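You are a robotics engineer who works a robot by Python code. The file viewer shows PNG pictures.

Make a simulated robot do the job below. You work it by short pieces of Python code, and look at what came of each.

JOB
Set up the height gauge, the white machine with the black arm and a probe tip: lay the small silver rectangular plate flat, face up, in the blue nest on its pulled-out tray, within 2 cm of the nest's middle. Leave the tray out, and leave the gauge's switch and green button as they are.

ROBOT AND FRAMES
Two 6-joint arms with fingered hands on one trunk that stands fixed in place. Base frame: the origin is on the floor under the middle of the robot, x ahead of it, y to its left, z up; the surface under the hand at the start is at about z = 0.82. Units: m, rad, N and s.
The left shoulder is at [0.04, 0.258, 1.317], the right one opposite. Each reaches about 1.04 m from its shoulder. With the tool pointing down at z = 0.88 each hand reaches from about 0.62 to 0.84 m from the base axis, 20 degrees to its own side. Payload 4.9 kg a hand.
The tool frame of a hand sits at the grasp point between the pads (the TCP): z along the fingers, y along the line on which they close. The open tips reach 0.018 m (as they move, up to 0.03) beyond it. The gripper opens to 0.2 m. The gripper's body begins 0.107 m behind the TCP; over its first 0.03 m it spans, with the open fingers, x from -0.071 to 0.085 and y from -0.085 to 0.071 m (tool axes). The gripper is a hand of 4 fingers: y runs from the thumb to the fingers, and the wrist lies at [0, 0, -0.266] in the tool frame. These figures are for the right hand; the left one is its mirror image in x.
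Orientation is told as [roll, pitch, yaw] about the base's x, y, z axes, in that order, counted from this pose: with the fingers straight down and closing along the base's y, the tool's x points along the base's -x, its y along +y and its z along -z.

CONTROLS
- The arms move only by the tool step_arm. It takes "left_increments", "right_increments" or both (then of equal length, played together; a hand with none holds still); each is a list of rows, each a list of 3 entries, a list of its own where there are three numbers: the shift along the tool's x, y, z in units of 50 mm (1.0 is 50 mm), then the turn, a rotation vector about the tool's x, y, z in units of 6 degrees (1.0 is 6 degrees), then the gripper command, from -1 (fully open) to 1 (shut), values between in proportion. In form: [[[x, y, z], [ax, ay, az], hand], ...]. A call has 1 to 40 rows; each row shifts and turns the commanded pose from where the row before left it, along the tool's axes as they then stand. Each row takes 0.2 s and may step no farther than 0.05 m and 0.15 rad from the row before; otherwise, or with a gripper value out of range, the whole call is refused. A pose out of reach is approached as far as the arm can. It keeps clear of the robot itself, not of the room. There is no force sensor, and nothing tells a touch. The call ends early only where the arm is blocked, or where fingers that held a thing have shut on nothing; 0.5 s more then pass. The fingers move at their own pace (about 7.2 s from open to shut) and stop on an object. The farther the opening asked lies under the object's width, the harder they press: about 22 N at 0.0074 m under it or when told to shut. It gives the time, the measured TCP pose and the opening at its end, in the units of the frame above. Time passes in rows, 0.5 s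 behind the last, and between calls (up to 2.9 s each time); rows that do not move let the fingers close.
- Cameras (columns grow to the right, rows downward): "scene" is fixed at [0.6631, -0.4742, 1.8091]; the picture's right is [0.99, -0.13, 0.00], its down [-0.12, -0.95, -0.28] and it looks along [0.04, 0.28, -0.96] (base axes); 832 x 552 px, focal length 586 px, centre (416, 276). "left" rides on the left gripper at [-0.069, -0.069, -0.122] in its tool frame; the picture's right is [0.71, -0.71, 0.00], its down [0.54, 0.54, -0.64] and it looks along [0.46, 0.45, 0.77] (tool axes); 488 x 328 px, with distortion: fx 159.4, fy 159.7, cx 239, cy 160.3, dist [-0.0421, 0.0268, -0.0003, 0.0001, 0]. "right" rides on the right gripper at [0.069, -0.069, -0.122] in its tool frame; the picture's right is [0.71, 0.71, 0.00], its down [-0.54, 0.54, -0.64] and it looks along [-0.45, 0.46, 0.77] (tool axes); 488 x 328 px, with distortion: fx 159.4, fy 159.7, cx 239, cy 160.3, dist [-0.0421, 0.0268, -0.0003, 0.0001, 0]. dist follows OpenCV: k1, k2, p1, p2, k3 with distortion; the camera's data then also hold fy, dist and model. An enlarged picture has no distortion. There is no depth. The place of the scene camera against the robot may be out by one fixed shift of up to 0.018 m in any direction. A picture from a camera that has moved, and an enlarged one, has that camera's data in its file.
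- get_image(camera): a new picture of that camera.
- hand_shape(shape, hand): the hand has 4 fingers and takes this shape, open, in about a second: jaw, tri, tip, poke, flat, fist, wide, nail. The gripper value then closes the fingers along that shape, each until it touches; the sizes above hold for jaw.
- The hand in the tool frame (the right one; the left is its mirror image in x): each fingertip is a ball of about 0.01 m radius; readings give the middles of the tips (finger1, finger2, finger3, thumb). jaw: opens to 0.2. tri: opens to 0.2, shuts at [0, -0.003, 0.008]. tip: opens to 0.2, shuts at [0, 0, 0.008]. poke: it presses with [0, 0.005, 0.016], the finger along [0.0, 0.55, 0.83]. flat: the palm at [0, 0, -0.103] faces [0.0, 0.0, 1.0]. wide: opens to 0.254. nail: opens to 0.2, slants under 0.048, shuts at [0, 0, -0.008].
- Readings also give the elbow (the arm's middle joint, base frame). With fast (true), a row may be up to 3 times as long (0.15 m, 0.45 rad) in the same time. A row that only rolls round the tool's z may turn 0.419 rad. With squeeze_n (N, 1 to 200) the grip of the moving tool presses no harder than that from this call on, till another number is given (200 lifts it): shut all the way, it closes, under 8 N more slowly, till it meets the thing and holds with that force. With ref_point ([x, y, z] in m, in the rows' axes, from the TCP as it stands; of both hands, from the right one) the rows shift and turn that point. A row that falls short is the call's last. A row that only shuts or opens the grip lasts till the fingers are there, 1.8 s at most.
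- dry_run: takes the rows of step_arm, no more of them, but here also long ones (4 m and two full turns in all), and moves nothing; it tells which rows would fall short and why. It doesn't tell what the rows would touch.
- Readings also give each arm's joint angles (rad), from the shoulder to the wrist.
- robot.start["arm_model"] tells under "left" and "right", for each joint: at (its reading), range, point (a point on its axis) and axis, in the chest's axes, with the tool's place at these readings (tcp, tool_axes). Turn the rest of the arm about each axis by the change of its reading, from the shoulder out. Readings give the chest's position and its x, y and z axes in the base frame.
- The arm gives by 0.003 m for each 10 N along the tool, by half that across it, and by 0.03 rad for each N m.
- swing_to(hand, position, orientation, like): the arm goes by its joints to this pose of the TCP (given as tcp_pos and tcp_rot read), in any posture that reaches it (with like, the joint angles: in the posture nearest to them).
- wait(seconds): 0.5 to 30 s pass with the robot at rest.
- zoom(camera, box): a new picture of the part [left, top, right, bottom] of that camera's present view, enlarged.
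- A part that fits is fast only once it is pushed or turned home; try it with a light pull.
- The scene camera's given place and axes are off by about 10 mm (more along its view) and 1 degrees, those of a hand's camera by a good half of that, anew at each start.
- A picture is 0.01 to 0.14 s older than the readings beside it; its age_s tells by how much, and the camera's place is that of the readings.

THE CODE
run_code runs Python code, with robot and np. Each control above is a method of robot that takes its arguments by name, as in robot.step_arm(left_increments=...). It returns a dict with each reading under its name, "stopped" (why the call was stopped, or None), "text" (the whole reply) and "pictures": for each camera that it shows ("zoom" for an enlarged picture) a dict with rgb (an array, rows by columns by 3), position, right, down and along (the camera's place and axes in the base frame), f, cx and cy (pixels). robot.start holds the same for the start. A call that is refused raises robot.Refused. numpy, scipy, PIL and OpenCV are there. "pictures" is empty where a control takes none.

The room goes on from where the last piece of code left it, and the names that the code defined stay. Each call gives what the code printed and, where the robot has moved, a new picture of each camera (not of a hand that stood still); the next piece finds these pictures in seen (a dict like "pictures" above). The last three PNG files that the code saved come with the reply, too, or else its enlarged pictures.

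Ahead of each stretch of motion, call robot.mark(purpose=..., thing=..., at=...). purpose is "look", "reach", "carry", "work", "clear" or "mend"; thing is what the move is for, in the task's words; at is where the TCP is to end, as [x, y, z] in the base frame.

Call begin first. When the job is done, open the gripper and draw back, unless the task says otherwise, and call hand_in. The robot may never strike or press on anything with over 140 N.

Request:
begin()

```text
The code runs in /workdir/runs/start0.
t: 0.0
left_tcp_pos: [0.736, -0.0398, 1.2221]
left_tcp_rot: [-0.004, -0.006, -0.408]
left_finger_gap: 0.1996
left_shape: jaw
left_fingertips: [[-0.1099, -0.0006, 0.0082], [0.0002, 0.1096, 0.0076], [0.1099, 0.0001, 0.0085], [0.0005, -0.1096, 0.0077]]
left_joint angles: [1.707, -0.394, 0.0, 0.188, 2.288, 2.403, -2.484]
left_elbow: [0.3777, 0.1145, 1.3967]
right_tcp_pos: [0.4776, -0.5439, 1.2262]
right_tcp_rot: [0.001, 0.0, -0.419]
right_finger_gap: 0.1999
right_shape: jaw
right_fingertips: [[0.1089, -0.0001, 0.0078], [-0.0003, 0.1084, 0.0079], [-0.1089, -0.0002, 0.0086], [-0.0002, -0.1095, 0.0077]]
right_joint angles: [-0.04, 2.164, 0.0, 1.724, -1.522, 1.738, 1.581]
right_elbow: [0.0792, -0.5668, 1.5223]
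chest position: [0.0007, -0.0, 1.3171]
chest axes: [[1.0, 0.0, 0.0], [0.0, 1.0, 0.0], [0.0, 0.0, 1.0]]
at 0 s; pictures: scene, right, left
```

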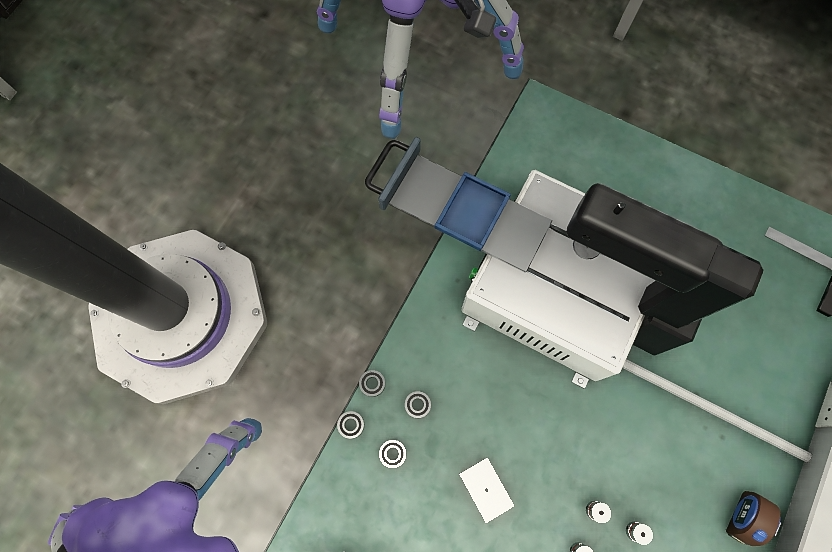

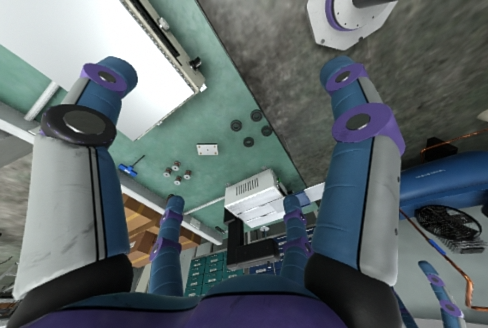

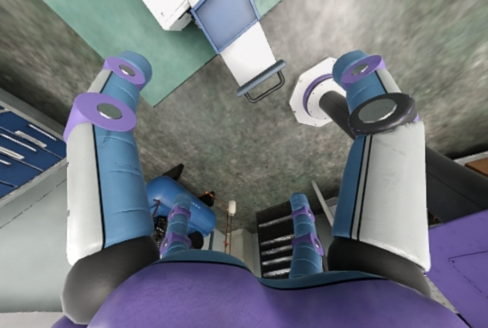

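```python
import pprint
from PIL import Image
s=robot.start
print(s.keys())
for k,p in s['pictures'].items():
    print(k,{a:(b if a!='rgb' else b.shape) for a,b in p.items()})
pprint.pprint(s['arm_model'])
z1=robot.zoom(camera='scene',box=[426,450,546,530])
z2=robot.zoom(camera='scene',box=[360,130,600,290])
z3=robot.zoom(camera='right',box=[168,122,248,176])
for z in (z1,z2,z3):
    print({a:(b if a!='rgb' else b.shape) for a,b in z['pictures']['zoom'].items()})
```

```text
dict_keys(['stopped', 'text', 't', 'left_tcp_pos', 'left_tcp_rot', 'left_finger_gap', 'left_shape', 'left_fingertips', 'left_joint angles', 'left_elbow', 'right_tcp_pos', 'right_tcp_rot', 'right_finger_gap', 'right_shape', 'right_fingertips', 'right_joint angles', 'right_elbow', 'chest position', 'chest axes', 'pictures', 'arm_model'])
scene {'position': array([ 0.6631, -0.4742,  1.8091]), 'right': array([ 0.9918, -0.1278,  0.    ]), 'down': array([-0.1228, -0.9529, -0.2773]), 'along': array([ 0.0354,  0.275 , -0.9608]), 'f': 585.8, 'cx': 416.0, 'cy': 276.0, 'age_s': 0.104, 'rgb': (552, 832, 3)}
right {'position': array([ 0.3864, -0.579 ,  1.3482]), 'right': array([-3.610e-01,  9.326e-01, -1.000e-04]), 'down': array([0.7136, 0.2764, 0.6436]), 'along': array([ 0.6003,  0.2323, -0.7654]), 'f': 159.4, 'cx': 239.0, 'cy': 160.3, 'fy': 159.7, 'dist': array([-0.0421,  0.0268, -0.0003,  0.0001,  0.    ]), 'model': 'radial', 'age_s': 0.103, 'rgb': (328, 488, 3)}
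left {'position': array([ 0.7703, -0.1288,  1.3449]), 'right': array([-9.307e-01, -3.658e-01, -2.000e-04]), 'down': array([-0.2819,  0.7169,  0.6377]), 'along': array([-0.2331,  0.5936, -0.7702]), 'f': 159.4, 'cx': 239.0, 'cy': 160.3, 'fy': 159.7, 'dist': array([-0.0421,  0.0268, -0.0003,  0.0001,  0.    ]), 'model': 'radial', 'age_s': 0.108, 'rgb': (328, 488, 3)}
{'left': {'at': [1.70658, -0.39375, 0.0, 0.18937, 2.28865, 2.40384, -2.4843],
          'axis': [[0.0, -1.0, 0.0],
                   [-0.1353, 0.0, 0.9908],
                   [0.0, 0.0, 0.0],
                   [-0.3801, -0.9235, -0.0519],
                   [-0.8732, 0.3768, -0.3092],
                   [-0.4192, 0.7616, 0.4943],
                   [-0.0023, 0.0065, 1.0]],
          'point': [[0.04, 0.1816, 0.0],
                    [0.04, 0.2581, 0.0],
                    [0.1424, 0.2152, 0.014],
                    [0.377, 0.1149, 0.0791],
                    [0.4982, 0.0646, 0.0873],
                    [0.7344, -0.0373, 0.171],
                    [0.7345, -0.0377, 0.116]],
          'range': [[-1.15192, 2.96706],
                    [-0.40143, 2.56563],
                    [0.0, 0.0],
                    [0.03491, 2.51327],
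                    [-2.86234, 2.86234],
                    [-2.86234, 2.86234],
                    [-3.00197, 3.00197]],
          'slides': [False, False, False, False, False, False, False],
          'tcp': [0.735, -0.039, -0.0947],
          'tool_axes': [[-0.9173, 0.3983, -0.0047],
                        [0.3983, 0.9172, -0.0051],
                        [0.0023, -0.0065, -1.0]]},
 'right': {'at': [-0.04049, 2.16386, 0.0, 1.72369, -1.52245, 1.738, 1.58057],
           'axis': [[0.0, -1.0, 0.0],
                    [-0.9992, 0.0, 0.0405],
                    [0.0, 0.0, 0.0],
                    [0.0336, 0.5588, 0.8286],
                    [0.9841, 0.1264, -0.1251],
                    [0.3426, 0.7955, -0.4998],
                    [0.0003, 0.0003, -1.0]],
           'point': [[0.04, -0.1817, 0.0],
                     [0.04, -0.2581, 0.0],
                     [0.0425, -0.351, 0.0625],
                     [0.0812, -0.5676, 0.207],
                     [0.2122, -0.5783, 0.209],
                     [0.4784, -0.5442, 0.1751],
                     [0.4784, -0.5441, 0.1201]],
           'range': [[-1.15192, 2.96706],
                     [-0.40143, 2.56563],
                     [0.0, 0.0],
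                     [0.03491, 2.51327],
                     [-2.86234, 2.86234],
                     [-2.86234, 2.86234],
                     [-3.00197, 3.00197]],
           'slides': [False, False, False, False, False, False, False],
           'tcp': [0.4785, -0.5441, -0.0906],
           'tool_axes': [[-0.9146, 0.4044, -0.0001],
                         [0.4044, 0.9146, 0.0004],
                         [0.0003, 0.0003, -1.0]]}}
{'position': array([ 0.6631, -0.4742,  1.8091]), 'right': array([ 0.9918, -0.1278,  0.    ]), 'down': array([-0.1228, -0.9529, -0.2773]), 'along': array([ 0.0354,  0.275 , -0.9608]), 'f': 4041.9, 'cx': -67.0, 'cy': -1200.6, 'age_s': 0.104, 'rgb': (552, 832, 3)}
{'position': array([ 0.6631, -0.4742,  1.8091]), 'right': array([ 0.9918, -0.1278,  0.    ]), 'down': array([-0.1228, -0.9529, -0.2773]), 'along': array([ 0.0354,  0.275 , -0.9608]), 'f': 2020.9, 'cx': 195.2, 'cy': 503.7, 'age_s': 0.104, 'rgb': (552, 832, 3)}
{'position': array([ 0.3864, -0.579 ,  1.3482]), 'right': array([-3.610e-01,  9.326e-01, -1.000e-04]), 'down': array([0.7136, 0.2764, 0.6436]), 'along': array([ 0.6003,  0.2323, -0.7654]), 'f': 959.6, 'cx': 432.3, 'cy': 232.0, 'age_s': 0.103, 'rgb': (327, 488, 3)}
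at 0 s; pictures: 002_zoom.png, 003_zoom.png, 004_zoom.png
```

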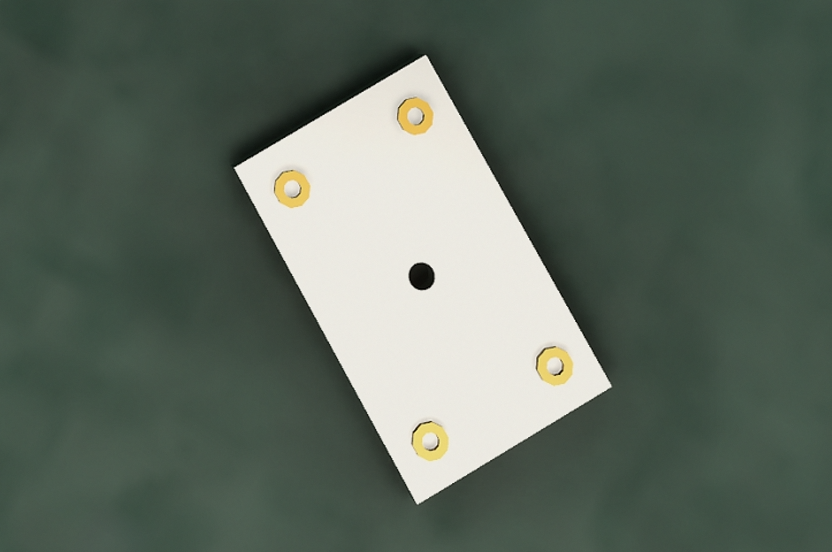

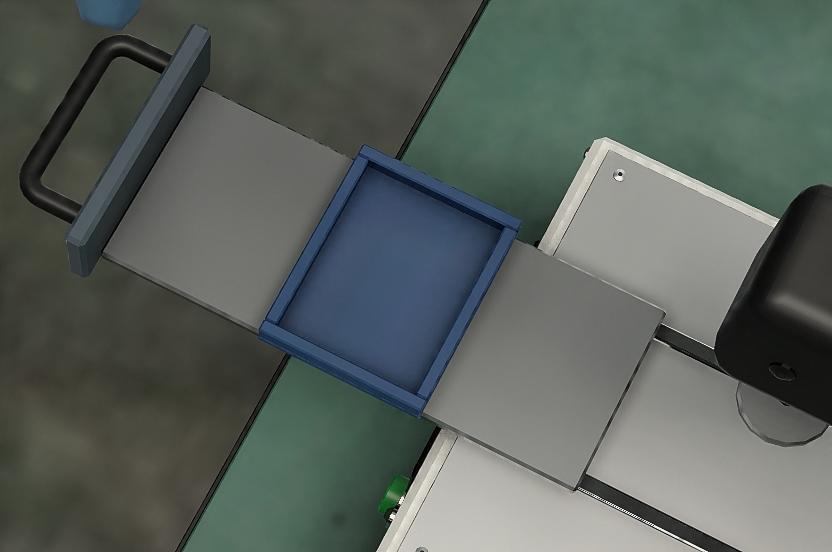

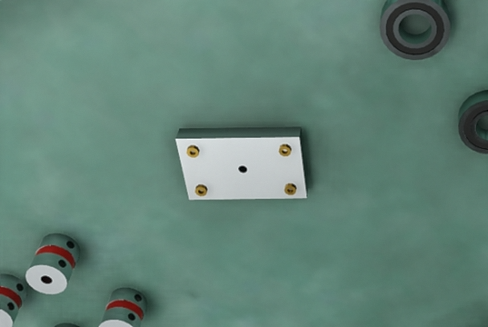

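```python
Z={'sp':z1['pictures']['zoom'],'sn':z2['pictures']['zoom'],'rp':z3['pictures']['zoom']}
Z['ln']=robot.zoom(camera='left',box=[160,0,310,104])['pictures']['zoom']
Z['rn']=robot.zoom(camera='right',box=[215,160,335,240])['pictures']['zoom']
Z['ln2']=robot.zoom(camera='left',box=[180,0,275,64])['pictures']['zoom']
```

```text
at 0 s; pictures: 005_zoom.png, 006_zoom.png, 007_zoom.png
```

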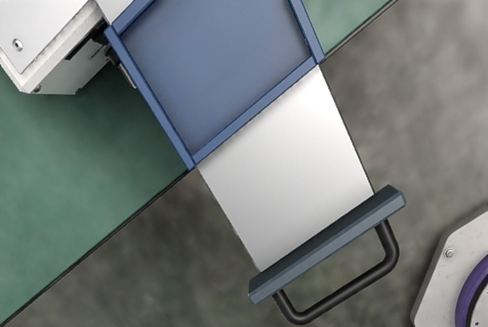

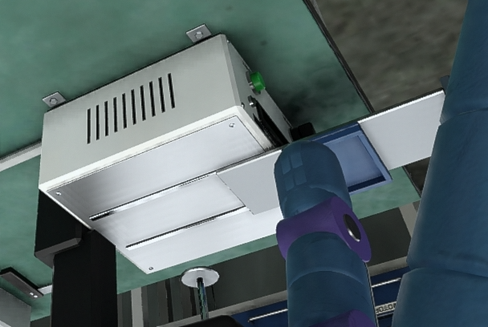

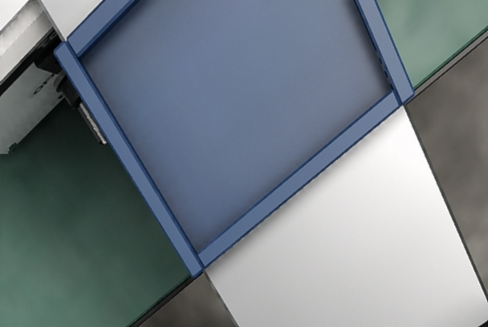

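```python
np.set_printoptions(precision=4,suppress=True,linewidth=150)
def ray(p,u,v):
    d=p['along']+p['right']*(u-p['cx'])/p['f']+p['down']*(v-p['cy'])/p.get('fy',p['f'])
    return np.array(p['position']),d/np.linalg.norm(d)
def onz(p,u,v,z):
    o,d=ray(p,u,v); return o+d*(z-o[2])/d[2]
def tri(*obs):
    A=np.zeros((3,3));b=np.zeros(3);rs=[]
    for p,u,v in obs:
        o,d=ray(p,u,v);M=np.eye(3)-np.outer(d,d);A+=M;b+=M@o;rs.append((o,M))
    x=np.linalg.solve(A,b)
    return x,[round(float(np.linalg.norm(M@(x-o))),4) for o,M in rs]
def proj(p,x):
    d=np.array(x)-p['position'];z=d@p['along']
    return np.array([p['cx']+p['f']*(d@p['right'])/z,p['cy']+p.get('fy',p['f'])*(d@p['down'])/z])
print('plate')
sp=[(426.5,55),(234,167.5),(417,504),(611.5,386),(421.5,276)]
# in right cam: right = +y mostly; down=+x
rp=[(307,198),(299.5,137),(175.5,138.5),(189,199.5),(242.5,169)]
P=[]
for a,b in zip(sp,rp):
    x,e=tri((Z['sp'],*a),(Z['rp'],*b));P.append(x);print(x,e)
P=np.array(P)
for i in range(4): print(np.linalg.norm(P[i]-P[(i+1)%4]), np.degrees(np.arctan2(*(P[i]-P[(i+1)%4])[1::-1])))
print('nest')
# outer top corners; scene: (363,145) near-left(y+), (521,222) far-left,(420,412) far right,(260,333) near right
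for a,b in [((363,146),(195,276)),((521,223),(55,47)),((260,332),(413,94))]:
    print(tri((Z['sn'],*a),(Z['ln2'],*b)))
print('tray corner', tri((Z['sn'],576,488),(Z['rn'],217,173)), tri((Z['sn'],664,313),(Z['rn'],254,214)))
print('screw', tri((Z['sn'],619,176),(Z['ln'],17,45)))
print('screw2', tri((Z['sn'],422,552),(Z['rn'],232,125)))
print('nest corners rn', tri((Z['sn'],260,332),(Z['rn'],357,127)),tri((Z['sn'],363,146),(Z['rn'],391,182)))
print('l-r', tri((Z['ln2'],413,94),(Z['rn'],357,127)),tri((Z['ln2'],195,276),(Z['rn'],391,182)))
```

```text
plate
[ 0.7717 -0.512   0.8585] [0.0046, 0.0046]
[ 0.7249 -0.53    0.8621] [0.0047, 0.0047]
[ 0.7534 -0.602   0.863 ] [0.003, 0.003]
[ 0.8    -0.5843  0.8597] [0.0031, 0.0031]
[ 0.7624 -0.5572  0.8609] [0.004, 0.004]
0.05022560679382691 21.113167856098844
0.07738479627535577 111.54013949438792
0.04998123036062396 -159.2374063940865
0.07769348324882798 -68.62407226087794
nest
(array([ 0.793 , -0.0792,  0.9762]), [0.0025, 0.0025])
(array([ 0.8565, -0.1237,  0.9736]), [0.001, 0.001])
(array([ 0.7366, -0.1569,  0.9606]), [0.0034, 0.0034])
tray corner (array([ 0.866 , -0.2506,  0.9528]), [0.0079, 0.0079]) (array([ 0.9209, -0.1741,  0.9522]), [0.0081, 0.0081])
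screw (array([ 0.9089, -0.0979,  0.9531]), [0.0003, 0.0003])
screw2 (array([ 0.795 , -0.2704,  0.9488]), [0.0087, 0.0087])
nest corners rn (array([ 0.7398, -0.1659,  0.9623]), [0.0113, 0.0113]) (array([ 0.7986, -0.083 ,  0.9655]), [0.011, 0.011])
l-r (array([ 0.7453, -0.1638,  0.9546]), [0.0081, 0.0081]) (array([ 0.8023, -0.0829,  0.9606]), [0.0078, 0.0078])
at 0 s; pictures: none, as the robot has not moved
```

```python
from scipy.spatial.transform import Rotation as Rot
R0=np.diag([-1.,1,-1])
def Rof(rpy): return Rot.from_euler('xyz',rpy).as_matrix()@R0
def rpyof(R): return Rot.from_matrix(R@R0.T).as_euler('xyz')
sc=s['pictures']['scene']
for h in ('left','right'):
    R=Rof(s[h+'_tcp_rot']);t=np.array(s[h+'_tcp_pos'])
    for f in s[h+'_fingertips']:
        x=t+R@np.array(f);print(h,x,proj(sc,x))
print('origin',proj(sc,[0,0,0]))
Z['sl']=robot.zoom(camera='scene',box=[305,0,535,152])['pictures']['zoom']
Z['sr']=robot.zoom(camera='scene',box=[170,400,305,490])['pictures']['zoom']
Z['sg']=robot.zoom(camera='scene',box=[440,160,790,392])['pictures']['zoom']
```

```text
left [ 0.8367 -0.084   1.2146] [520.6215  80.6998]
left [0.7793 0.0608 1.2141] [454.0053 -14.9736]
left [0.6352 0.0038 1.2129] [342.0575  37.114 ]
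left [ 0.6921 -0.1402  1.2148] [403.7041 137.4633]
right [ 0.3781 -0.4997  1.2184] [118.6305 513.4067]
right [ 0.522  -0.445   1.2184] [268.469 433.387]
right [ 0.577  -0.5884  1.2176] [338.3128 586.9673]
right [ 0.4332 -0.644   1.2184] [180.3204 680.2683]
origin [187.96   317.6629]
at 0 s; pictures: 008_zoom.png, 009_zoom.png, 010_zoom.png
```

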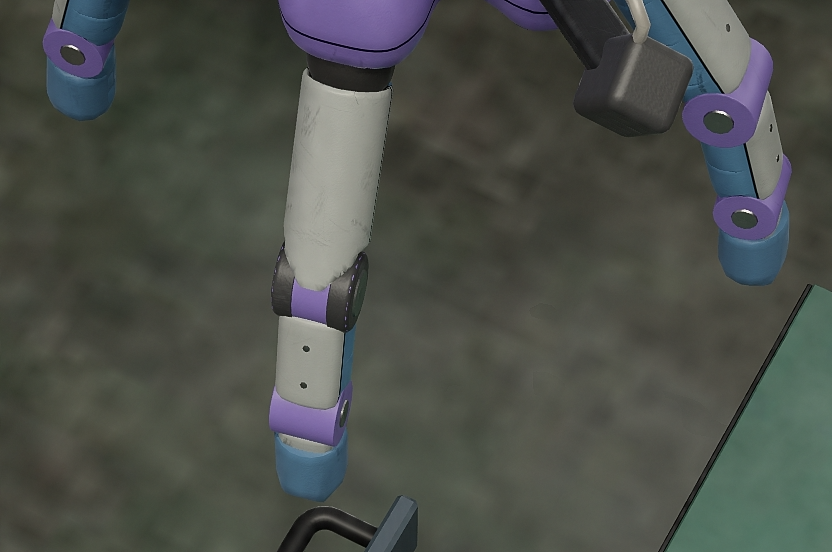

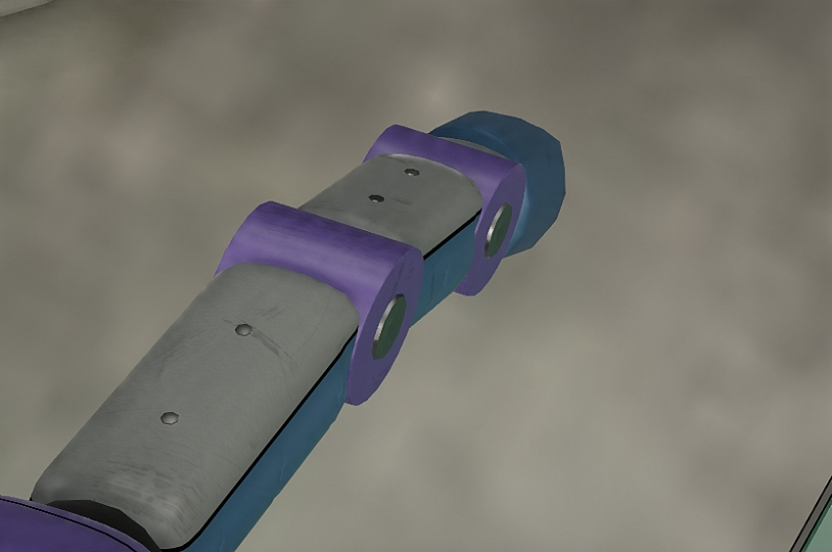

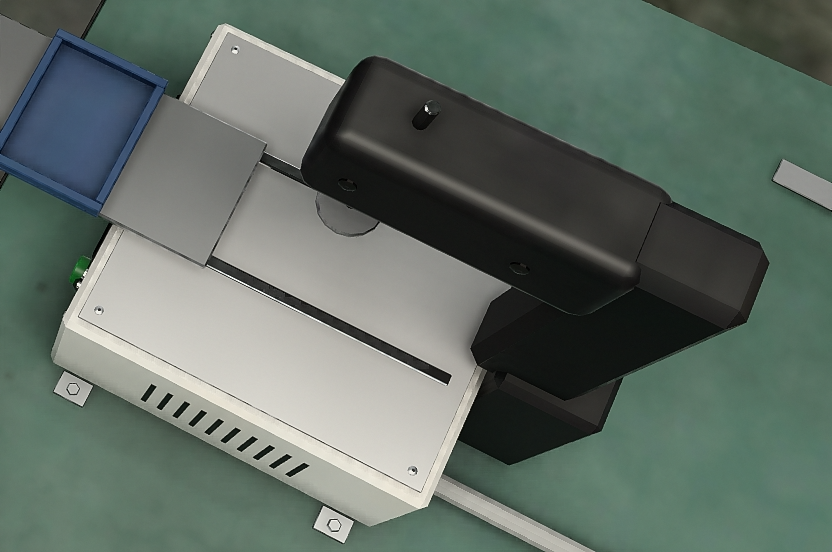

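```python
Z['sb']=robot.zoom(camera='scene',box=[40,220,325,410])['pictures']['zoom']
Z['rb']=robot.zoom(camera='right',box=[300,0,400,66])['pictures']['zoom']
Z['lb']=robot.zoom(camera='left',box=[265,52,380,130])['pictures']['zoom']
def sv(k,sc_=2):
    im=Image.fromarray(Z[k]['rgb']);im.resize((im.width*sc_,im.height*sc_),Image.BICUBIC).save(k+'.png')
sv('sb',1);sv('rb');sv('lb')
```

```text
at 0 s; pictures: sb.png, rb.png, lb.png
```

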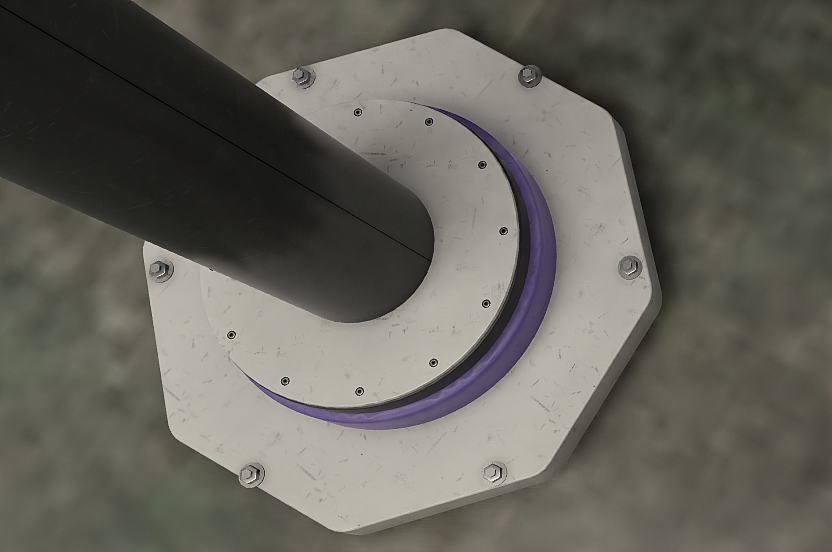

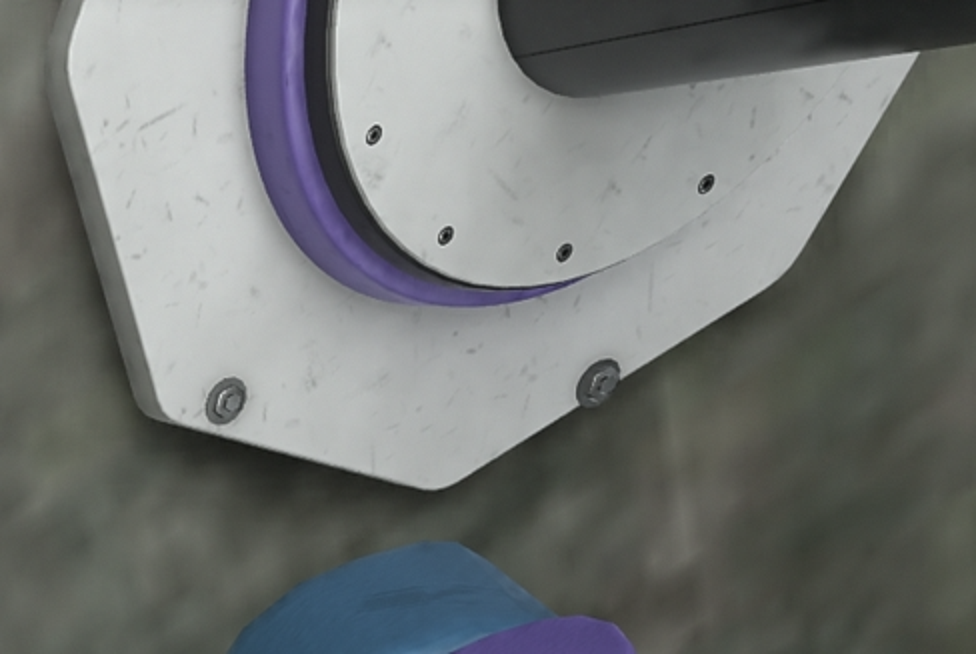

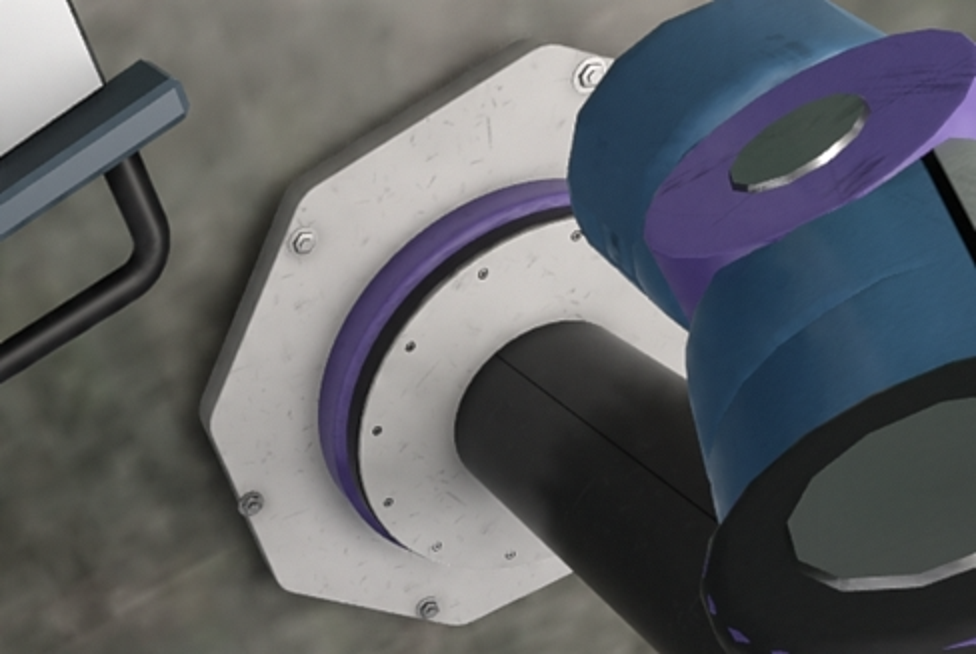

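```python
Z['st']=robot.zoom(camera='scene',box=[325,325,667,552])['pictures']['zoom']
Z['rt']=robot.zoom(camera='right',box=[155,103,280,187])['pictures']['zoom']
Z['rg']=robot.zoom(camera='right',box=[170,160,340,274])['pictures']['zoom']
sv('st',1);sv('rt');sv('rg')
```

```text
at 0 s; pictures: st.png, rt.png, rg.png
```

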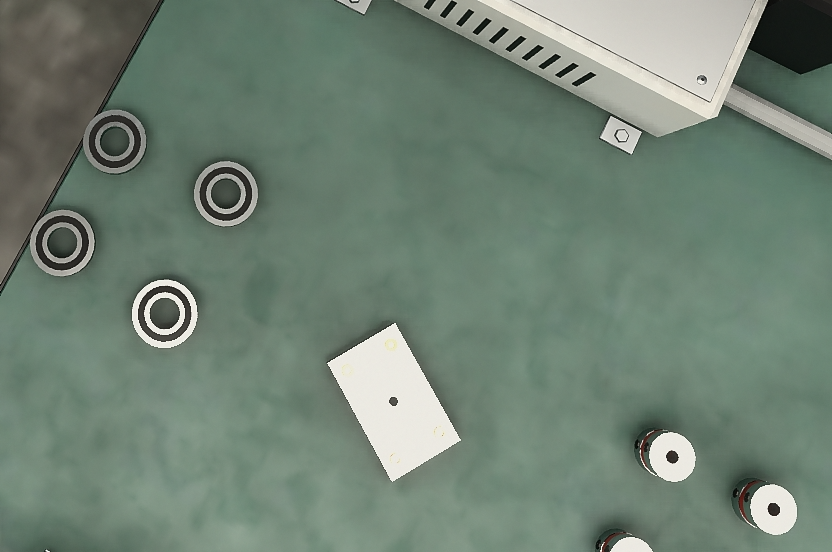

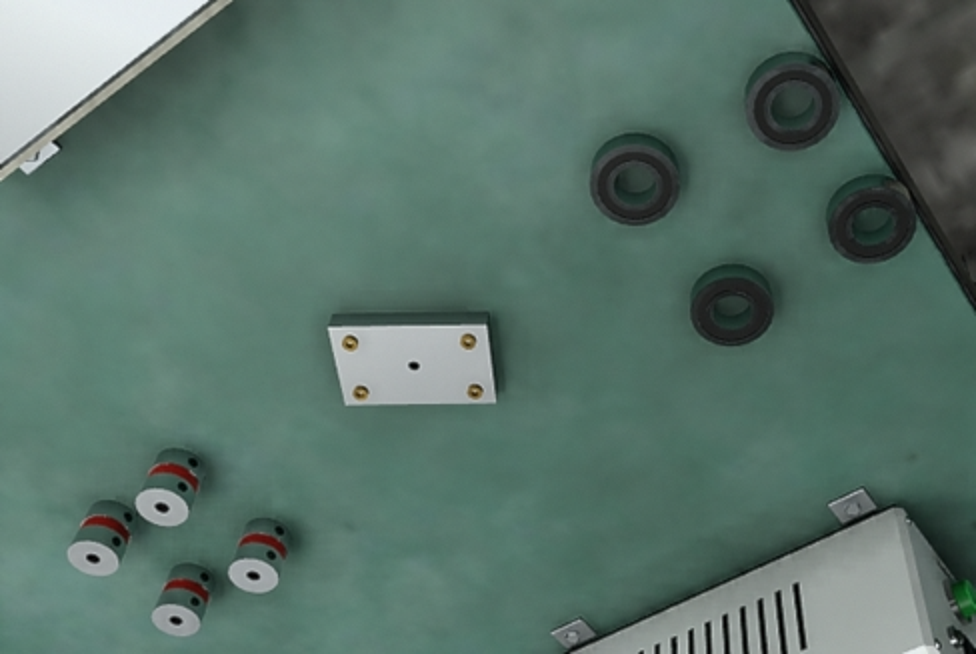

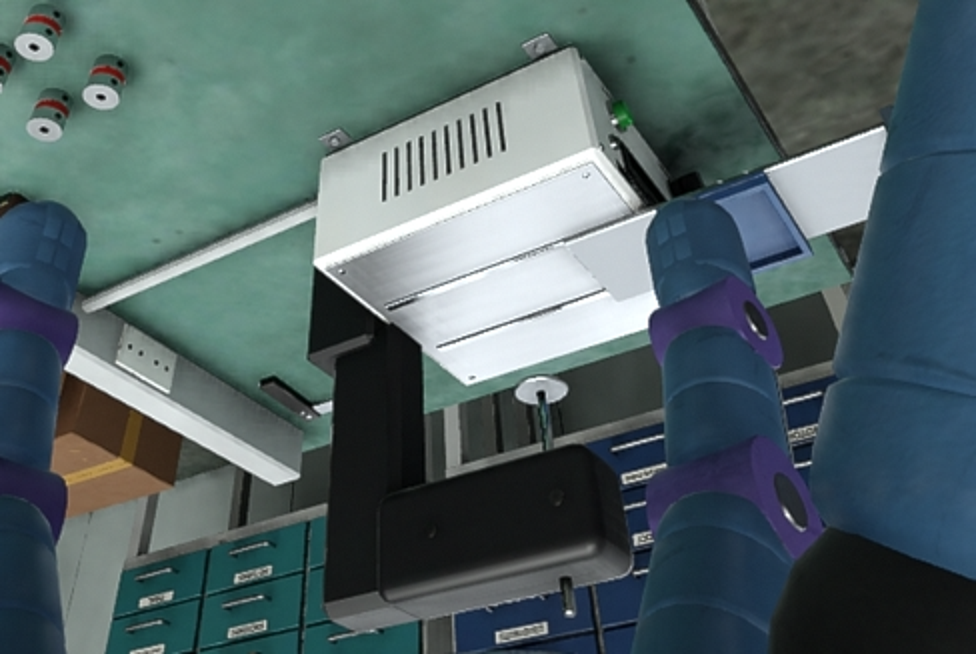

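```python
from scipy.optimize import least_squares
for u,v in [(630,268),(530,76),(303,77),(161,271),(252,475),(495,472)]:
    x=onz(Z['sb'],u,v,0.03);print(x,np.hypot(*x[:2]),np.degrees(np.arctan2(x[1],x[0])))
for u,v in [(358,112.5),(429,121.5),(482.5,165),(503.5,231),(486,303.5),(433.5,363),(359.5,391.5),(285,381),(231.5,335)]:
    x=onz(Z['sb'],u,v,0.13);print(x,np.hypot(*x[:2]),np.degrees(np.arctan2(x[1],x[0])))
for k,pts in (('rb',[(226,400),(599,383)]),('lb',[(590,75),(302,241),(250,503),(428,607)])):
  for u,v in pts:
    x=onz(Z[k],u/2,v/2,0.03);print(k,x,np.hypot(*x[:2]),np.degrees(np.arctan2(x[1],x[0])))
for k,pts in (('rb',[(374,134),(446,236),(564.5,252.5),(707,184)]),('lb',[(576,236),(483,273),(410,346),(377,430),(388,502),(436,547),(510,555)])):
  for u,v in pts:
    x=onz(Z[k],u/2,v/2,0.13);print(k,x,np.hypot(*x[:2]),np.degrees(np.arctan2(x[1],x[0])))
```

```text
[ 0.2213 -0.0177  0.03  ] 0.22202065510607422 -4.58247934597223
[0.1232 0.2135 0.03  ] 0.24650879556201546 60.00866998831868
[-0.1254  0.2444  0.03  ] 0.2746605120474667 117.1658622669146
[-0.2759  0.043   0.03  ] 0.27919078734500397 171.13598950282642
[-0.1776 -0.1869  0.03  ] 0.25781852126939697 -133.54840920219638
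[ 0.0715 -0.2159  0.03  ] 0.22741282456158143 -71.67234322272908
[-0.0246  0.1575  0.13  ] 0.15944412067807576 98.8677578900237
[0.0482 0.1383 0.13  ] 0.1464584039725294 70.80339835764933
[0.1017 0.0842 0.13  ] 0.13203284283385405 39.638310814189595
[0.1208 0.0115 0.13  ] 0.12134905671702645 5.4288305656841445
[ 0.101  -0.0614  0.13  ] 0.11818075730088094 -31.300899909664494
[ 0.0475 -0.1151  0.13  ] 0.12449036450302556 -67.57268863975365
[-0.0257 -0.1342  0.13  ] 0.1366726568258771 -100.8189777693234
[-0.0987 -0.1143  0.13  ] 0.15105391827402104 -130.81379709847712
[-0.1518 -0.061   0.13  ] 0.16362146246143563 -158.0964298394442
rb [ 0.2469 -0.032   0.03  ] 0.24900494215928287 -7.385429333081172
rb [0.1488 0.1963 0.03  ] 0.2462952161545719 52.84646880456197
lb [ 0.0733 -0.2204  0.03  ] 0.23222824574366174 -71.59731139092341
lb [ 0.2246 -0.0215  0.03  ] 0.22562434437999607 -5.477457050810573
lb [0.1263 0.2071 0.03  ] 0.24256785081875337 58.62821779251237
lb [-0.1226  0.236   0.03  ] 0.26591952576942374 117.45478589539371
rb [ 0.1279 -0.0773  0.13  ] 0.14939759168172434 -31.14595928996394
rb [ 0.1474 -0.0045  0.13  ] 0.1474653579816918 -1.7631544725073203
rb [0.1276 0.0672 0.13  ] 0.1442401496595412 27.76873791117197
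rb [0.0744 0.1202 0.13  ] 0.141354024733592 58.22374555326204
lb [ 0.053  -0.1176  0.13  ] 0.1290059640356129 -65.73388319134263
lb [ 0.1064 -0.0654  0.13  ] 0.12492347999284652 -31.582726505227946
lb [0.1259 0.0069 0.13  ] 0.12607222502518134 3.145275517261482
lb [0.1061 0.0793 0.13  ] 0.13245218662979402 36.75591382633174
lb [0.0528 0.1324 0.13  ] 0.14252519114922574 68.2382349990603
lb [-0.02    0.1528  0.13  ] 0.15411347286932334 97.44126976109604
lb [-0.0932  0.133   0.13  ] 0.16238911297148909 125.02162059265332
at 0 s; pictures: none, as the robot has not moved
```

```python
def corr(p,e):
    # e: 6 vector in the camera's own axes (shift, rotvec)
    M=np.stack([p['right'],p['down'],p['along']],1)
    U,_,Vt=np.linalg.svd(M);M=U@Vt
    M2=M@Rot.from_rotvec(e[3:]).as_matrix()
    q=dict(p);q['position']=np.array(p['position'])+M@e[:3];q['right'],q['down'],q['along']=M2.T
    return q
H=lambda u,v:(u/2,v/2)
F={}
for i,(a,b) in enumerate(zip(sp,rp)): F['pl%d'%i]=[('sp',a),('rp',b)]
F['n0']=[('sn',(363,146)),('ln2',(193,277)),('rn',(391,182))]
F['n1']=[('sn',(521,223)),('ln2',(55,47))]
F['n3']=[('sn',(260,332)),('ln2',(413,94)),('rn',(357,127))]
F['t0']=[('sn',(576,488)),('rn',(217,173))]
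F['t1']=[('sn',(664,313)),('rn',(254,214))]
F['s0']=[('sn',(619,176)),('ln',(17,45))]
F['s1']=[('sg',(99,311)),('rn',(232,125)),('rg',H(586,175))]
F['s2']=[('sg',(413,471)),('rn',(58,192)),('rg',H(342,271))]
F['f0']=[('sg',(73,389)),('rt',H(852,510))]
F['f1']=[('sg',(334,525)),('rt',H(571,636))]
F['b0']=[('st',(114.5,141.5)),('rt',H(871,224))]
F['b1']=[('st',(62.5,242.5)),('rt',H(793,106))]
F['b2']=[('st',(226,193.5)),('rt',H(732,311))]
F['b3']=[('st',(164.5,313.5)),('rt',H(635,185))]
F['c0']=[('st',(672,457)),('rt',H(254,576))]
F['c1']=[('st',(773.5,509)),('rt',H(176,621))]
F['h0']=[('sg',(347,185)),('rg',H(557,497))]
F['h1']=[('sg',(519,268)),('rg',H(433,530))]
F['pin']=[('sg',(432,106)),('rg',H(570,614))]
bolts={'sb':{0:(630,268),1:(530,76),2:(303,77),3:(161,271),4:(252,475),5:(495,472)},'rb':{0:H(226,400),1:H(599,383)},'lb':{5:H(590,75),0:H(302,241),1:H(250,503),2:H(428,607)}}
screws={'sb':dict(zip([3,2,1,0,-1,-2,-3,-4,-5],[(358,112.5),(429,121.5),(482.5,165),(503.5,231),(486,303.5),(433.5,363),(359.5,391.5),(285,381),(231.5,335)])),
 'rb':dict(zip([-1,0,1,2],[H(374,134),H(446,236),H(564.5,252.5),H(707,184)])),
 'lb':dict(zip([-2,-1,0,1,2,3,4],[H(576,236),H(483,273),H(410,346),H(377,430),H(388,502),H(436,547),H(510,555)]))}
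known=[('sl',(753,255),[0.8367,-0.084,1.2146]),('sl',(81,90),[0.6352,0.0038,1.2129]),('sl',(311,468),[0.6921,-0.1402,1.2148]),('sr',(495,183),[0.522,-0.445,1.2184])]
names=list(F)
def unpack(x):
    E={'s':x[0:6],'r':x[6:12],'l':x[12:18]};return E,x[18:24],dict(zip(names,x[24:].reshape(-1,3)))
def res(x):
    E,c,X=unpack(x);C={k:corr(Z[k],E[k[0]]) for k in Z};r=[]
    def add(k,uv,p,sig): r.extend((proj(C[k],p)-uv)/sig)
    for n in names:
        for k,uv in F[n]: add(k,uv,X[n],2.0 if n[0] in 'nhtf' else 1.0)
    for D,cc,st in ((bolts,c[:3],60),(screws,c[3:],30)):
        for k in D:
            for i,uv in D[k].items():
                a=np.radians(st*i)+cc[2];add(k,uv,[cc[0]*np.cos(a),cc[0]*np.sin(a),cc[1]],1.0)
    for k,uv,p in known: add(k,uv,p,Z[k]['f']*0.002/0.6)
    for k,(a,b) in {'s':(0.014,0.015),'r':(0.004,0.008),'l':(0.004,0.008)}.items():
        r.extend(E[k][:3]/a);r.extend(E[k][3:]/b)
    for grp in (['pl0','pl1','pl2','pl3','pl4'],['n0','n1','n3'],['t0','t1'],['s0','s1','s2'],['f0','f1'],['b0','b1','b2','b3'],['c0','c1'],['h0','h1']):
        zz=np.array([X[g][2] for g in grp]);r.extend((zz-zz.mean())/0.0003)
    return np.array(r)
x0=np.concatenate([np.zeros(18),[0.25,0.03,-0.1,0.14,0.13,0]]+[tri(*[(Z[k],*uv) for k,uv in F[n]])[0] for n in names])
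sol=least_squares(res,x0,loss='soft_l1',x_scale=0.01)
E,c,X=unpack(sol.x);print(E,c,np.sqrt(np.mean(sol.fun**2)),np.abs(sol.fun).max())
cov=np.linalg.inv(sol.jac.T@sol.jac);sd=np.sqrt(np.diag(cov));_,_,SD=unpack(sd)
for n in names: print(n,X[n],SD[n])
C={k:corr(Z[k],E[k[0]]) for k in Z}
```

```text
{'s': array([ 0.013 ,  0.0059,  0.0175, -0.0001,  0.0011, -0.0024]), 'r': array([ 0.0059, -0.0045, -0.0032, -0.0017, -0.0008,  0.0039]), 'l': array([-0.0013, -0.0024, -0.0054,  0.0043, -0.0055, -0.0051])} [ 0.2458  0.0421 -0.1185  0.1438  0.1359 -0.0007] 0.3623689195035459 1.4634310719818029
pl0 [ 0.7857 -0.5102  0.8343] [0.0025 0.0024 0.006 ]
pl1 [ 0.739  -0.5286  0.8343] [0.0023 0.0023 0.006 ]
pl2 [ 0.7686 -0.603   0.8343] [0.0026 0.0027 0.006 ]
pl3 [ 0.8152 -0.5845  0.8343] [0.0027 0.0027 0.006 ]
pl4 [ 0.7771 -0.5566  0.8343] [0.0025 0.0025 0.006 ]
n0 [ 0.8041 -0.081   0.9571] [0.002  0.0027 0.005 ]
n1 [ 0.8686 -0.128   0.9571] [0.0024 0.0026 0.005 ]
n3 [ 0.7457 -0.1636  0.9571] [0.0018 0.0022 0.005 ]
t0 [ 0.8736 -0.2488  0.9456] [0.0026 0.0025 0.0054]
t1 [ 0.9273 -0.1731  0.9456] [0.0029 0.0028 0.0054]
s0 [ 0.9217 -0.1014  0.9381] [0.0026 0.0028 0.005 ]
s1 [ 0.8034 -0.268   0.9382] [0.0021 0.0022 0.005 ]
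s2 [ 0.9783 -0.3923  0.9381] [0.0032 0.0025 0.005 ]
f0 [ 0.793  -0.2948  0.8273] [0.0027 0.0025 0.0064]
f1 [ 0.9559 -0.4111  0.8273] [0.0037 0.0028 0.0064]
b0 [ 0.619  -0.373   0.8326] [0.0019 0.0019 0.0061]
b1 [ 0.5784 -0.4333  0.8326] [0.002  0.0019 0.0061]
b2 [ 0.6882 -0.4157  0.8326] [0.0021 0.002  0.0061]
b3 [ 0.6395 -0.4856  0.8326] [0.0021 0.0021 0.0061]
c0 [ 0.9384 -0.6077  0.8569] [0.0034 0.003  0.0058]
c1 [ 0.9932 -0.6443  0.8569] [0.0038 0.0033 0.0058]
h0 [ 0.9151 -0.2602  1.1122] [0.0027 0.0026 0.0045]
h1 [ 0.9926 -0.315   1.1122] [0.0032 0.0027 0.0045]
pin [ 0.9451 -0.243   1.1666] [0.0025 0.0025 0.0039]
at 0 s; pictures: none, as the robot has not moved
```

```python
Z['sn2']=robot.zoom(camera='scene',box=[410,168,536,252])['pictures']['zoom']
Z['rn2']=robot.zoom(camera='right',box=[280,180,330,213])['pictures']['zoom']
Z['rp2']=robot.zoom(camera='right',box=[188,137,228,164])['pictures']['zoom']
sv('sn2',1);sv('rn2');sv('rp2')
C={k:corr(Z[k],E[k[0]]) for k in Z}
```

```text
at 0 s; pictures: sn2.png, rn2.png, rp2.png
```

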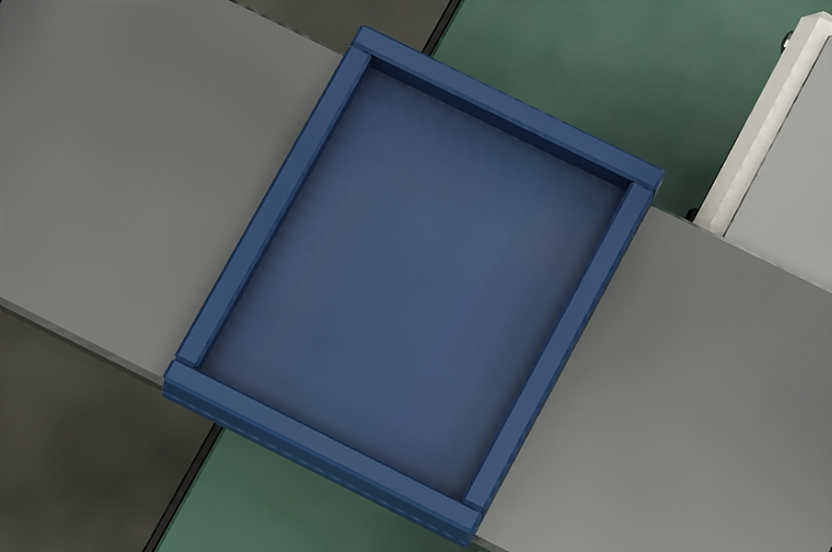

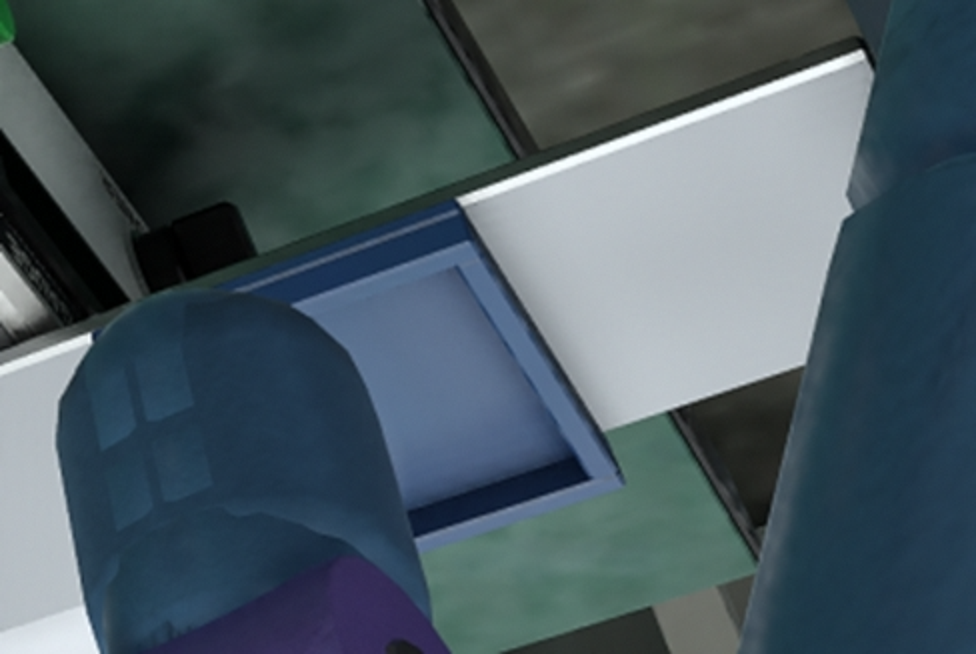

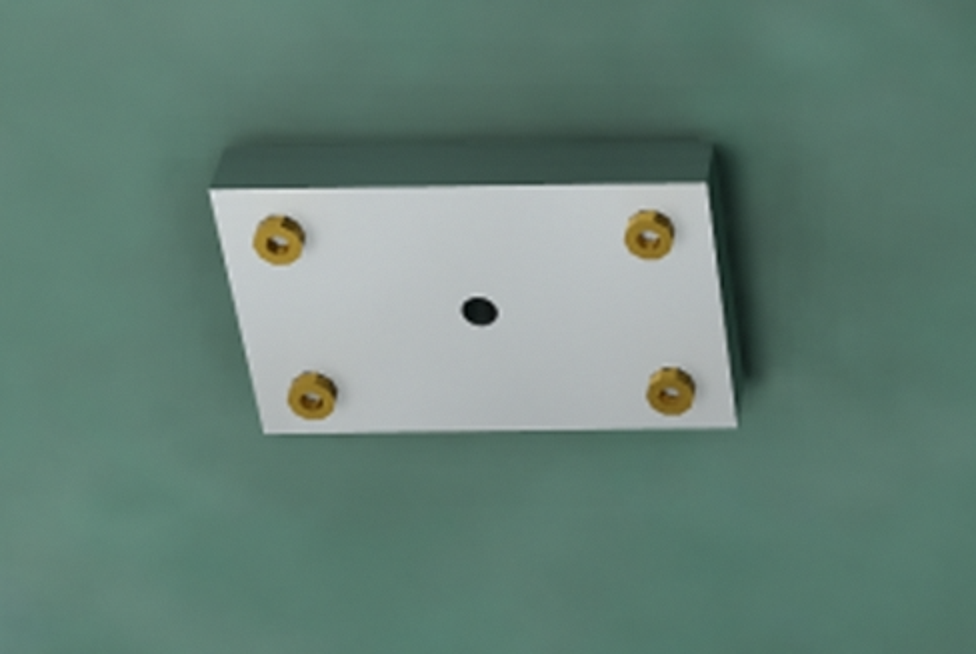

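```python
def vdrop(p,top,bot,z):
    x=onz(p,*top,z)
    r=least_squares(lambda h:proj(p,x-[0,0,h[0]])-np.array(bot),[0.01]);return r.x,r.fun
print('plate t',vdrop(C['rp2'],H(209,189),H(226,147),0.8343),vdrop(C['rp2'],H(707,183),H(712,141),0.8343))
print('wall in',vdrop(C['rn2'],H(590,481),H(576,455),0.957),vdrop(C['sn2'],(371,54),(369,68),0.957))
print('wall out',vdrop(C['rn2'],H(473,240),H(457,199),0.957))
inn=np.array([onz(C['sn2'],*q,0.957) for q in [(371,54),(632,182),(464,503),(200,367)]])
out=np.array([onz(C['sn2'],*q,0.957) for q in [(362,26),(664,173),(470,535),(165,378)]])
for A in (inn,out):
    print(A.mean(0))
    for i in range(4):
        d=A[(i+1)%4]-A[i];print('  ',np.linalg.norm(d),np.degrees(np.arctan2(d[1],d[0])))
A=np.array([X['pl%d'%i] for i in range(4)])
for i in range(4):
    d=A[(i+1)%4]-A[i];print(' pl ',np.linalg.norm(d),np.degrees(np.arctan2(d[1],d[0])))
# gauge head
print('head', [onz(C['sg'],*q,z) for q,z in [((302,180),1.085),((335,140),1.145),((370,57),1.145)]])
print('front panel',tri((C['sn'],195,26),(C['ln'],252,303)),tri((C['sn'],68,242),(C['ln'],406,204)))
am=s['arm_model']['right'];chest=np.array(s['chest position'])
def fk(q,full=False):
    T=np.eye(4);pts=[]
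    for i in range(7):
        a=np.array(am['axis'][i]);p=np.array(am['point'][i])
        pts.append(T[:3,:3]@p+T[:3,3]+chest)
        if np.linalg.norm(a)<0.5: continue
        R=Rot.from_rotvec(a/np.linalg.norm(a)*(q[i]-am['at'][i])).as_matrix()
        M=np.eye(4);M[:3,:3]=R;M[:3,3]=p-R@p;T=T@M
    Rt=T[:3,:3]@np.array(am['tool_axes']).T;t=T[:3,:3]@np.array(am['tcp'])+T[:3,3]+chest
    return (t,Rt,np.array(pts)) if full else (t,Rt)
idx=[0,1,3,4,5,6];rg=np.array(am['range'])
def ik(t,R,q0):
    def f(x):
        q=np.zeros(7);q[idx]=x;a,b=fk(q)
        return np.concatenate([a-t,0.3*Rot.from_matrix(b@R.T).as_rotvec()])
    r=least_squares(f,np.clip(np.array(q0)[idx],rg[idx,0]+1e-4,rg[idx,1]-1e-4),bounds=(rg[idx,0],rg[idx,1]))
    q=np.zeros(7);q[idx]=r.x;return q,np.linalg.norm(r.fun)
q0=np.array(s['right_joint angles'])
print(fk(q0),Rof(s['right_tcp_rot']))
def Rlean(yaw,dirdeg,lean):
    # wrist displaced toward dirdeg
    d=np.radians(dirdeg);ax=np.array([-np.sin(d),np.cos(d),0])
    return Rot.from_rotvec(ax*np.radians(lean)).as_matrix()@Rof([0,0,np.radians(yaw)])
pp=np.array([0.777,-0.5566,0.842]);pn=np.array([0.807,-0.146,0.972])
for nm,yaw,dr,turn in [('W a',-68.4,111.6,123),('W b',111.6,111.6,123),('L a',21.6,201.6,-57),('L b',-158.4,201.6,-57)]:
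    for lean in (0,10,15,20,25,30):
        qa,ea=ik(pp,Rlean(yaw,dr,lean),q0);qb,eb=ik(pn,Rlean(yaw+turn,dr+turn,lean),qa)
        print(nm,lean,qa.round(2),round(ea,4),qb.round(2),round(eb,4))
```

```text
plate t (array([0.0122]), array([-0.9253, -0.3286])) (array([0.0119]), array([1.2911, 0.2357]))
wall in (array([0.007]), array([ 1.4981, -0.6058])) (array([0.0075]), array([-0.6444, -0.1228]))
wall out (array([0.0105]), array([-0.1414,  0.0563]))
[ 0.8077 -0.1445  0.957 ]
   0.06883114215955863 -35.718232806641666
   0.09000896555774453 -124.94476132539455
   0.0686496964508595 143.82968017597847
   0.08947002832690637 55.177475327546176
[ 0.8073 -0.1447  0.957 ]
   0.07963021165205417 -35.58040396369107
   0.10190194516894871 -125.54911169589424
   0.0791729324599933 143.90233014115864
   0.10118848346920924 54.71186152256588
 pl  0.050178956777313766 -158.50050507391273
 pl  0.08007704640634315 -68.28546042971993
 pl  0.05009185005870002 21.679569428320587
 pl  0.0799193361720554 111.65233808985094
head [array([ 0.9012, -0.2458,  1.085 ]), array([ 0.9025, -0.2467,  1.145 ]), array([ 0.9292, -0.2048,  1.145 ])]
front panel (array([ 0.7357, -0.0216,  0.9748]), [0.0009, 0.0009]) (array([ 0.6662, -0.1181,  0.9747]), [0.0007, 0.0007])
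(array([ 0.4792, -0.5439,  1.2267]), array([[-0.9145,  0.4046,  0.0006],
       [ 0.4046,  0.9145,  0.0006],
       [-0.0002,  0.0008, -1.    ]])) [[-0.9135  0.4068  0.0004]
 [ 0.4068  0.9135  0.0009]
 [ 0.      0.001  -1.    ]]
W a 0 [-1.15  2.57  0.    1.16 -0.35  0.68  2.17] 0.1262 [-0.74  2.57  0.    1.79  0.26  0.41 -0.27] 0.304
W a 10 [-1.15  2.57  0.    1.2  -0.47  0.54  2.32] 0.1212 [-0.76  2.57  0.    1.78 -2.39 -0.45  2.84] 0.2758
W a 15 [-1.15  2.57  0.    1.23 -0.58  0.47  2.44] 0.1216 [-0.78  2.57  0.    1.77 -2.26 -0.47  2.73] 0.2625
W a 20 [-1.15  2.57  0.    1.26 -0.73  0.4   2.61] 0.1237 [-0.8   2.57  0.    1.76 -2.14 -0.51  2.64] 0.2498
W a 25 [-1.15  2.57  0.    1.29 -0.96  0.34  2.85] 0.1273 [-0.82  2.57  0.    1.76 -2.03 -0.55  2.55] 0.2378
W a 30 [-1.15  2.57  0.    1.3  -1.14  0.32  3.  ] 0.1324 [-0.84  2.57  0.    1.75 -1.93 -0.59  2.48] 0.2265
W b 0 [-1.15  2.57  0.    1.16 -0.35  0.68 -0.97] 0.1261 [-0.74  2.57  0.    1.79 -2.68 -0.41 -0.06] 0.3041
W b 10 [-1.15  2.57  0.    1.2  -0.47  0.54 -0.82] 0.1211 [-0.76  2.57  0.    1.78 -2.39 -0.45 -0.3 ] 0.2759
W b 15 [-1.15  2.57  0.    1.23 -0.58  0.47 -0.7 ] 0.1215 [-0.78  2.57  0.    1.77 -2.26 -0.47 -0.41] 0.2626
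W b 20 [-1.15  2.57  0.    1.26 -0.73  0.4  -0.53] 0.1236 [-0.8   2.57  0.    1.76 -2.14 -0.51 -0.51] 0.2499
W b 25 [-1.15  2.57  0.    1.29 -0.96  0.34 -0.29] 0.1272 [-0.82  2.57  0.    1.76 -2.03 -0.55 -0.59] 0.2379
W b 30 [-1.15  2.57  0.    1.32 -1.3   0.3   0.03] 0.1319 [-0.84  2.57  0.    1.75 -1.93 -0.59 -0.66] 0.2266
L a 0 [-1.15  2.57  0.    1.16 -0.35  0.68  0.6 ] 0.1261 [-0.74  2.57  0.    1.79  0.26  0.41  1.3 ] 0.304
L a 10 [-1.15  2.57  0.    1.19 -0.2   0.57  0.54] 0.1025 [-0.72  2.57  0.    1.86  0.46  0.23  1.12] 0.3007
L a 15 [-1.15  2.57  0.    1.2  -0.11  0.51  0.49] 0.0935 [-0.71  2.57  0.    1.89  0.76  0.14  0.82] 0.2997
L a 20 [-1.15  2.56  0.    1.22  0.01  0.45  0.42] 0.087 [-0.7   2.57  0.    1.92  1.53  0.09  0.04] 0.2991
L a 25 [-1.15  2.5   0.    1.33 -2.27 -0.27  3.  ] 0.0928 [-0.7   2.57  0.    1.95 -0.68 -0.13  2.32] 0.2991
L a 30 [ 0.77  0.52  0.    0.71 -2.79  1.41  0.33] 0.0 [ 0.54  0.16  0.    1.3  -2.86  1.31  1.5 ] 0.2579
L b 0 [-1.15  2.52  0.    1.37  0.56  0.2   3.  ] 0.1798 [-0.71  2.57  0.    1.98  1.79  0.1   3.  ] 0.3148
L b 10 [-1.15  2.5   0.    1.33  0.54  0.27  3.  ] 0.138 [-0.71  2.57  0.    1.96  1.75  0.09  3.  ] 0.3036
L b 15 [-1.15  2.5   0.    1.32  0.54  0.29  3.  ] 0.119 [-0.71  2.57  0.    1.94  1.73  0.09  3.  ] 0.3004
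L b 20 [-1.15  2.5   0.    1.31  0.55  0.31  3.  ] 0.1023 [-0.7   2.57  0.    1.93  1.7   0.09  3.  ] 0.299
L b 25 [-1.15  2.5   0.    1.29  0.56  0.33  3.  ] 0.0891 [-0.7   2.57  0.    1.95  2.35  0.13  2.3 ] 0.2989
L b 30 [-1.15  2.49  0.    1.28  0.57  0.35  3.  ] 0.081 [-0.71  2.57  0.    1.98  2.64  0.22  1.92] 0.2993
at 0 s; pictures: none, as the robot has not moved
```

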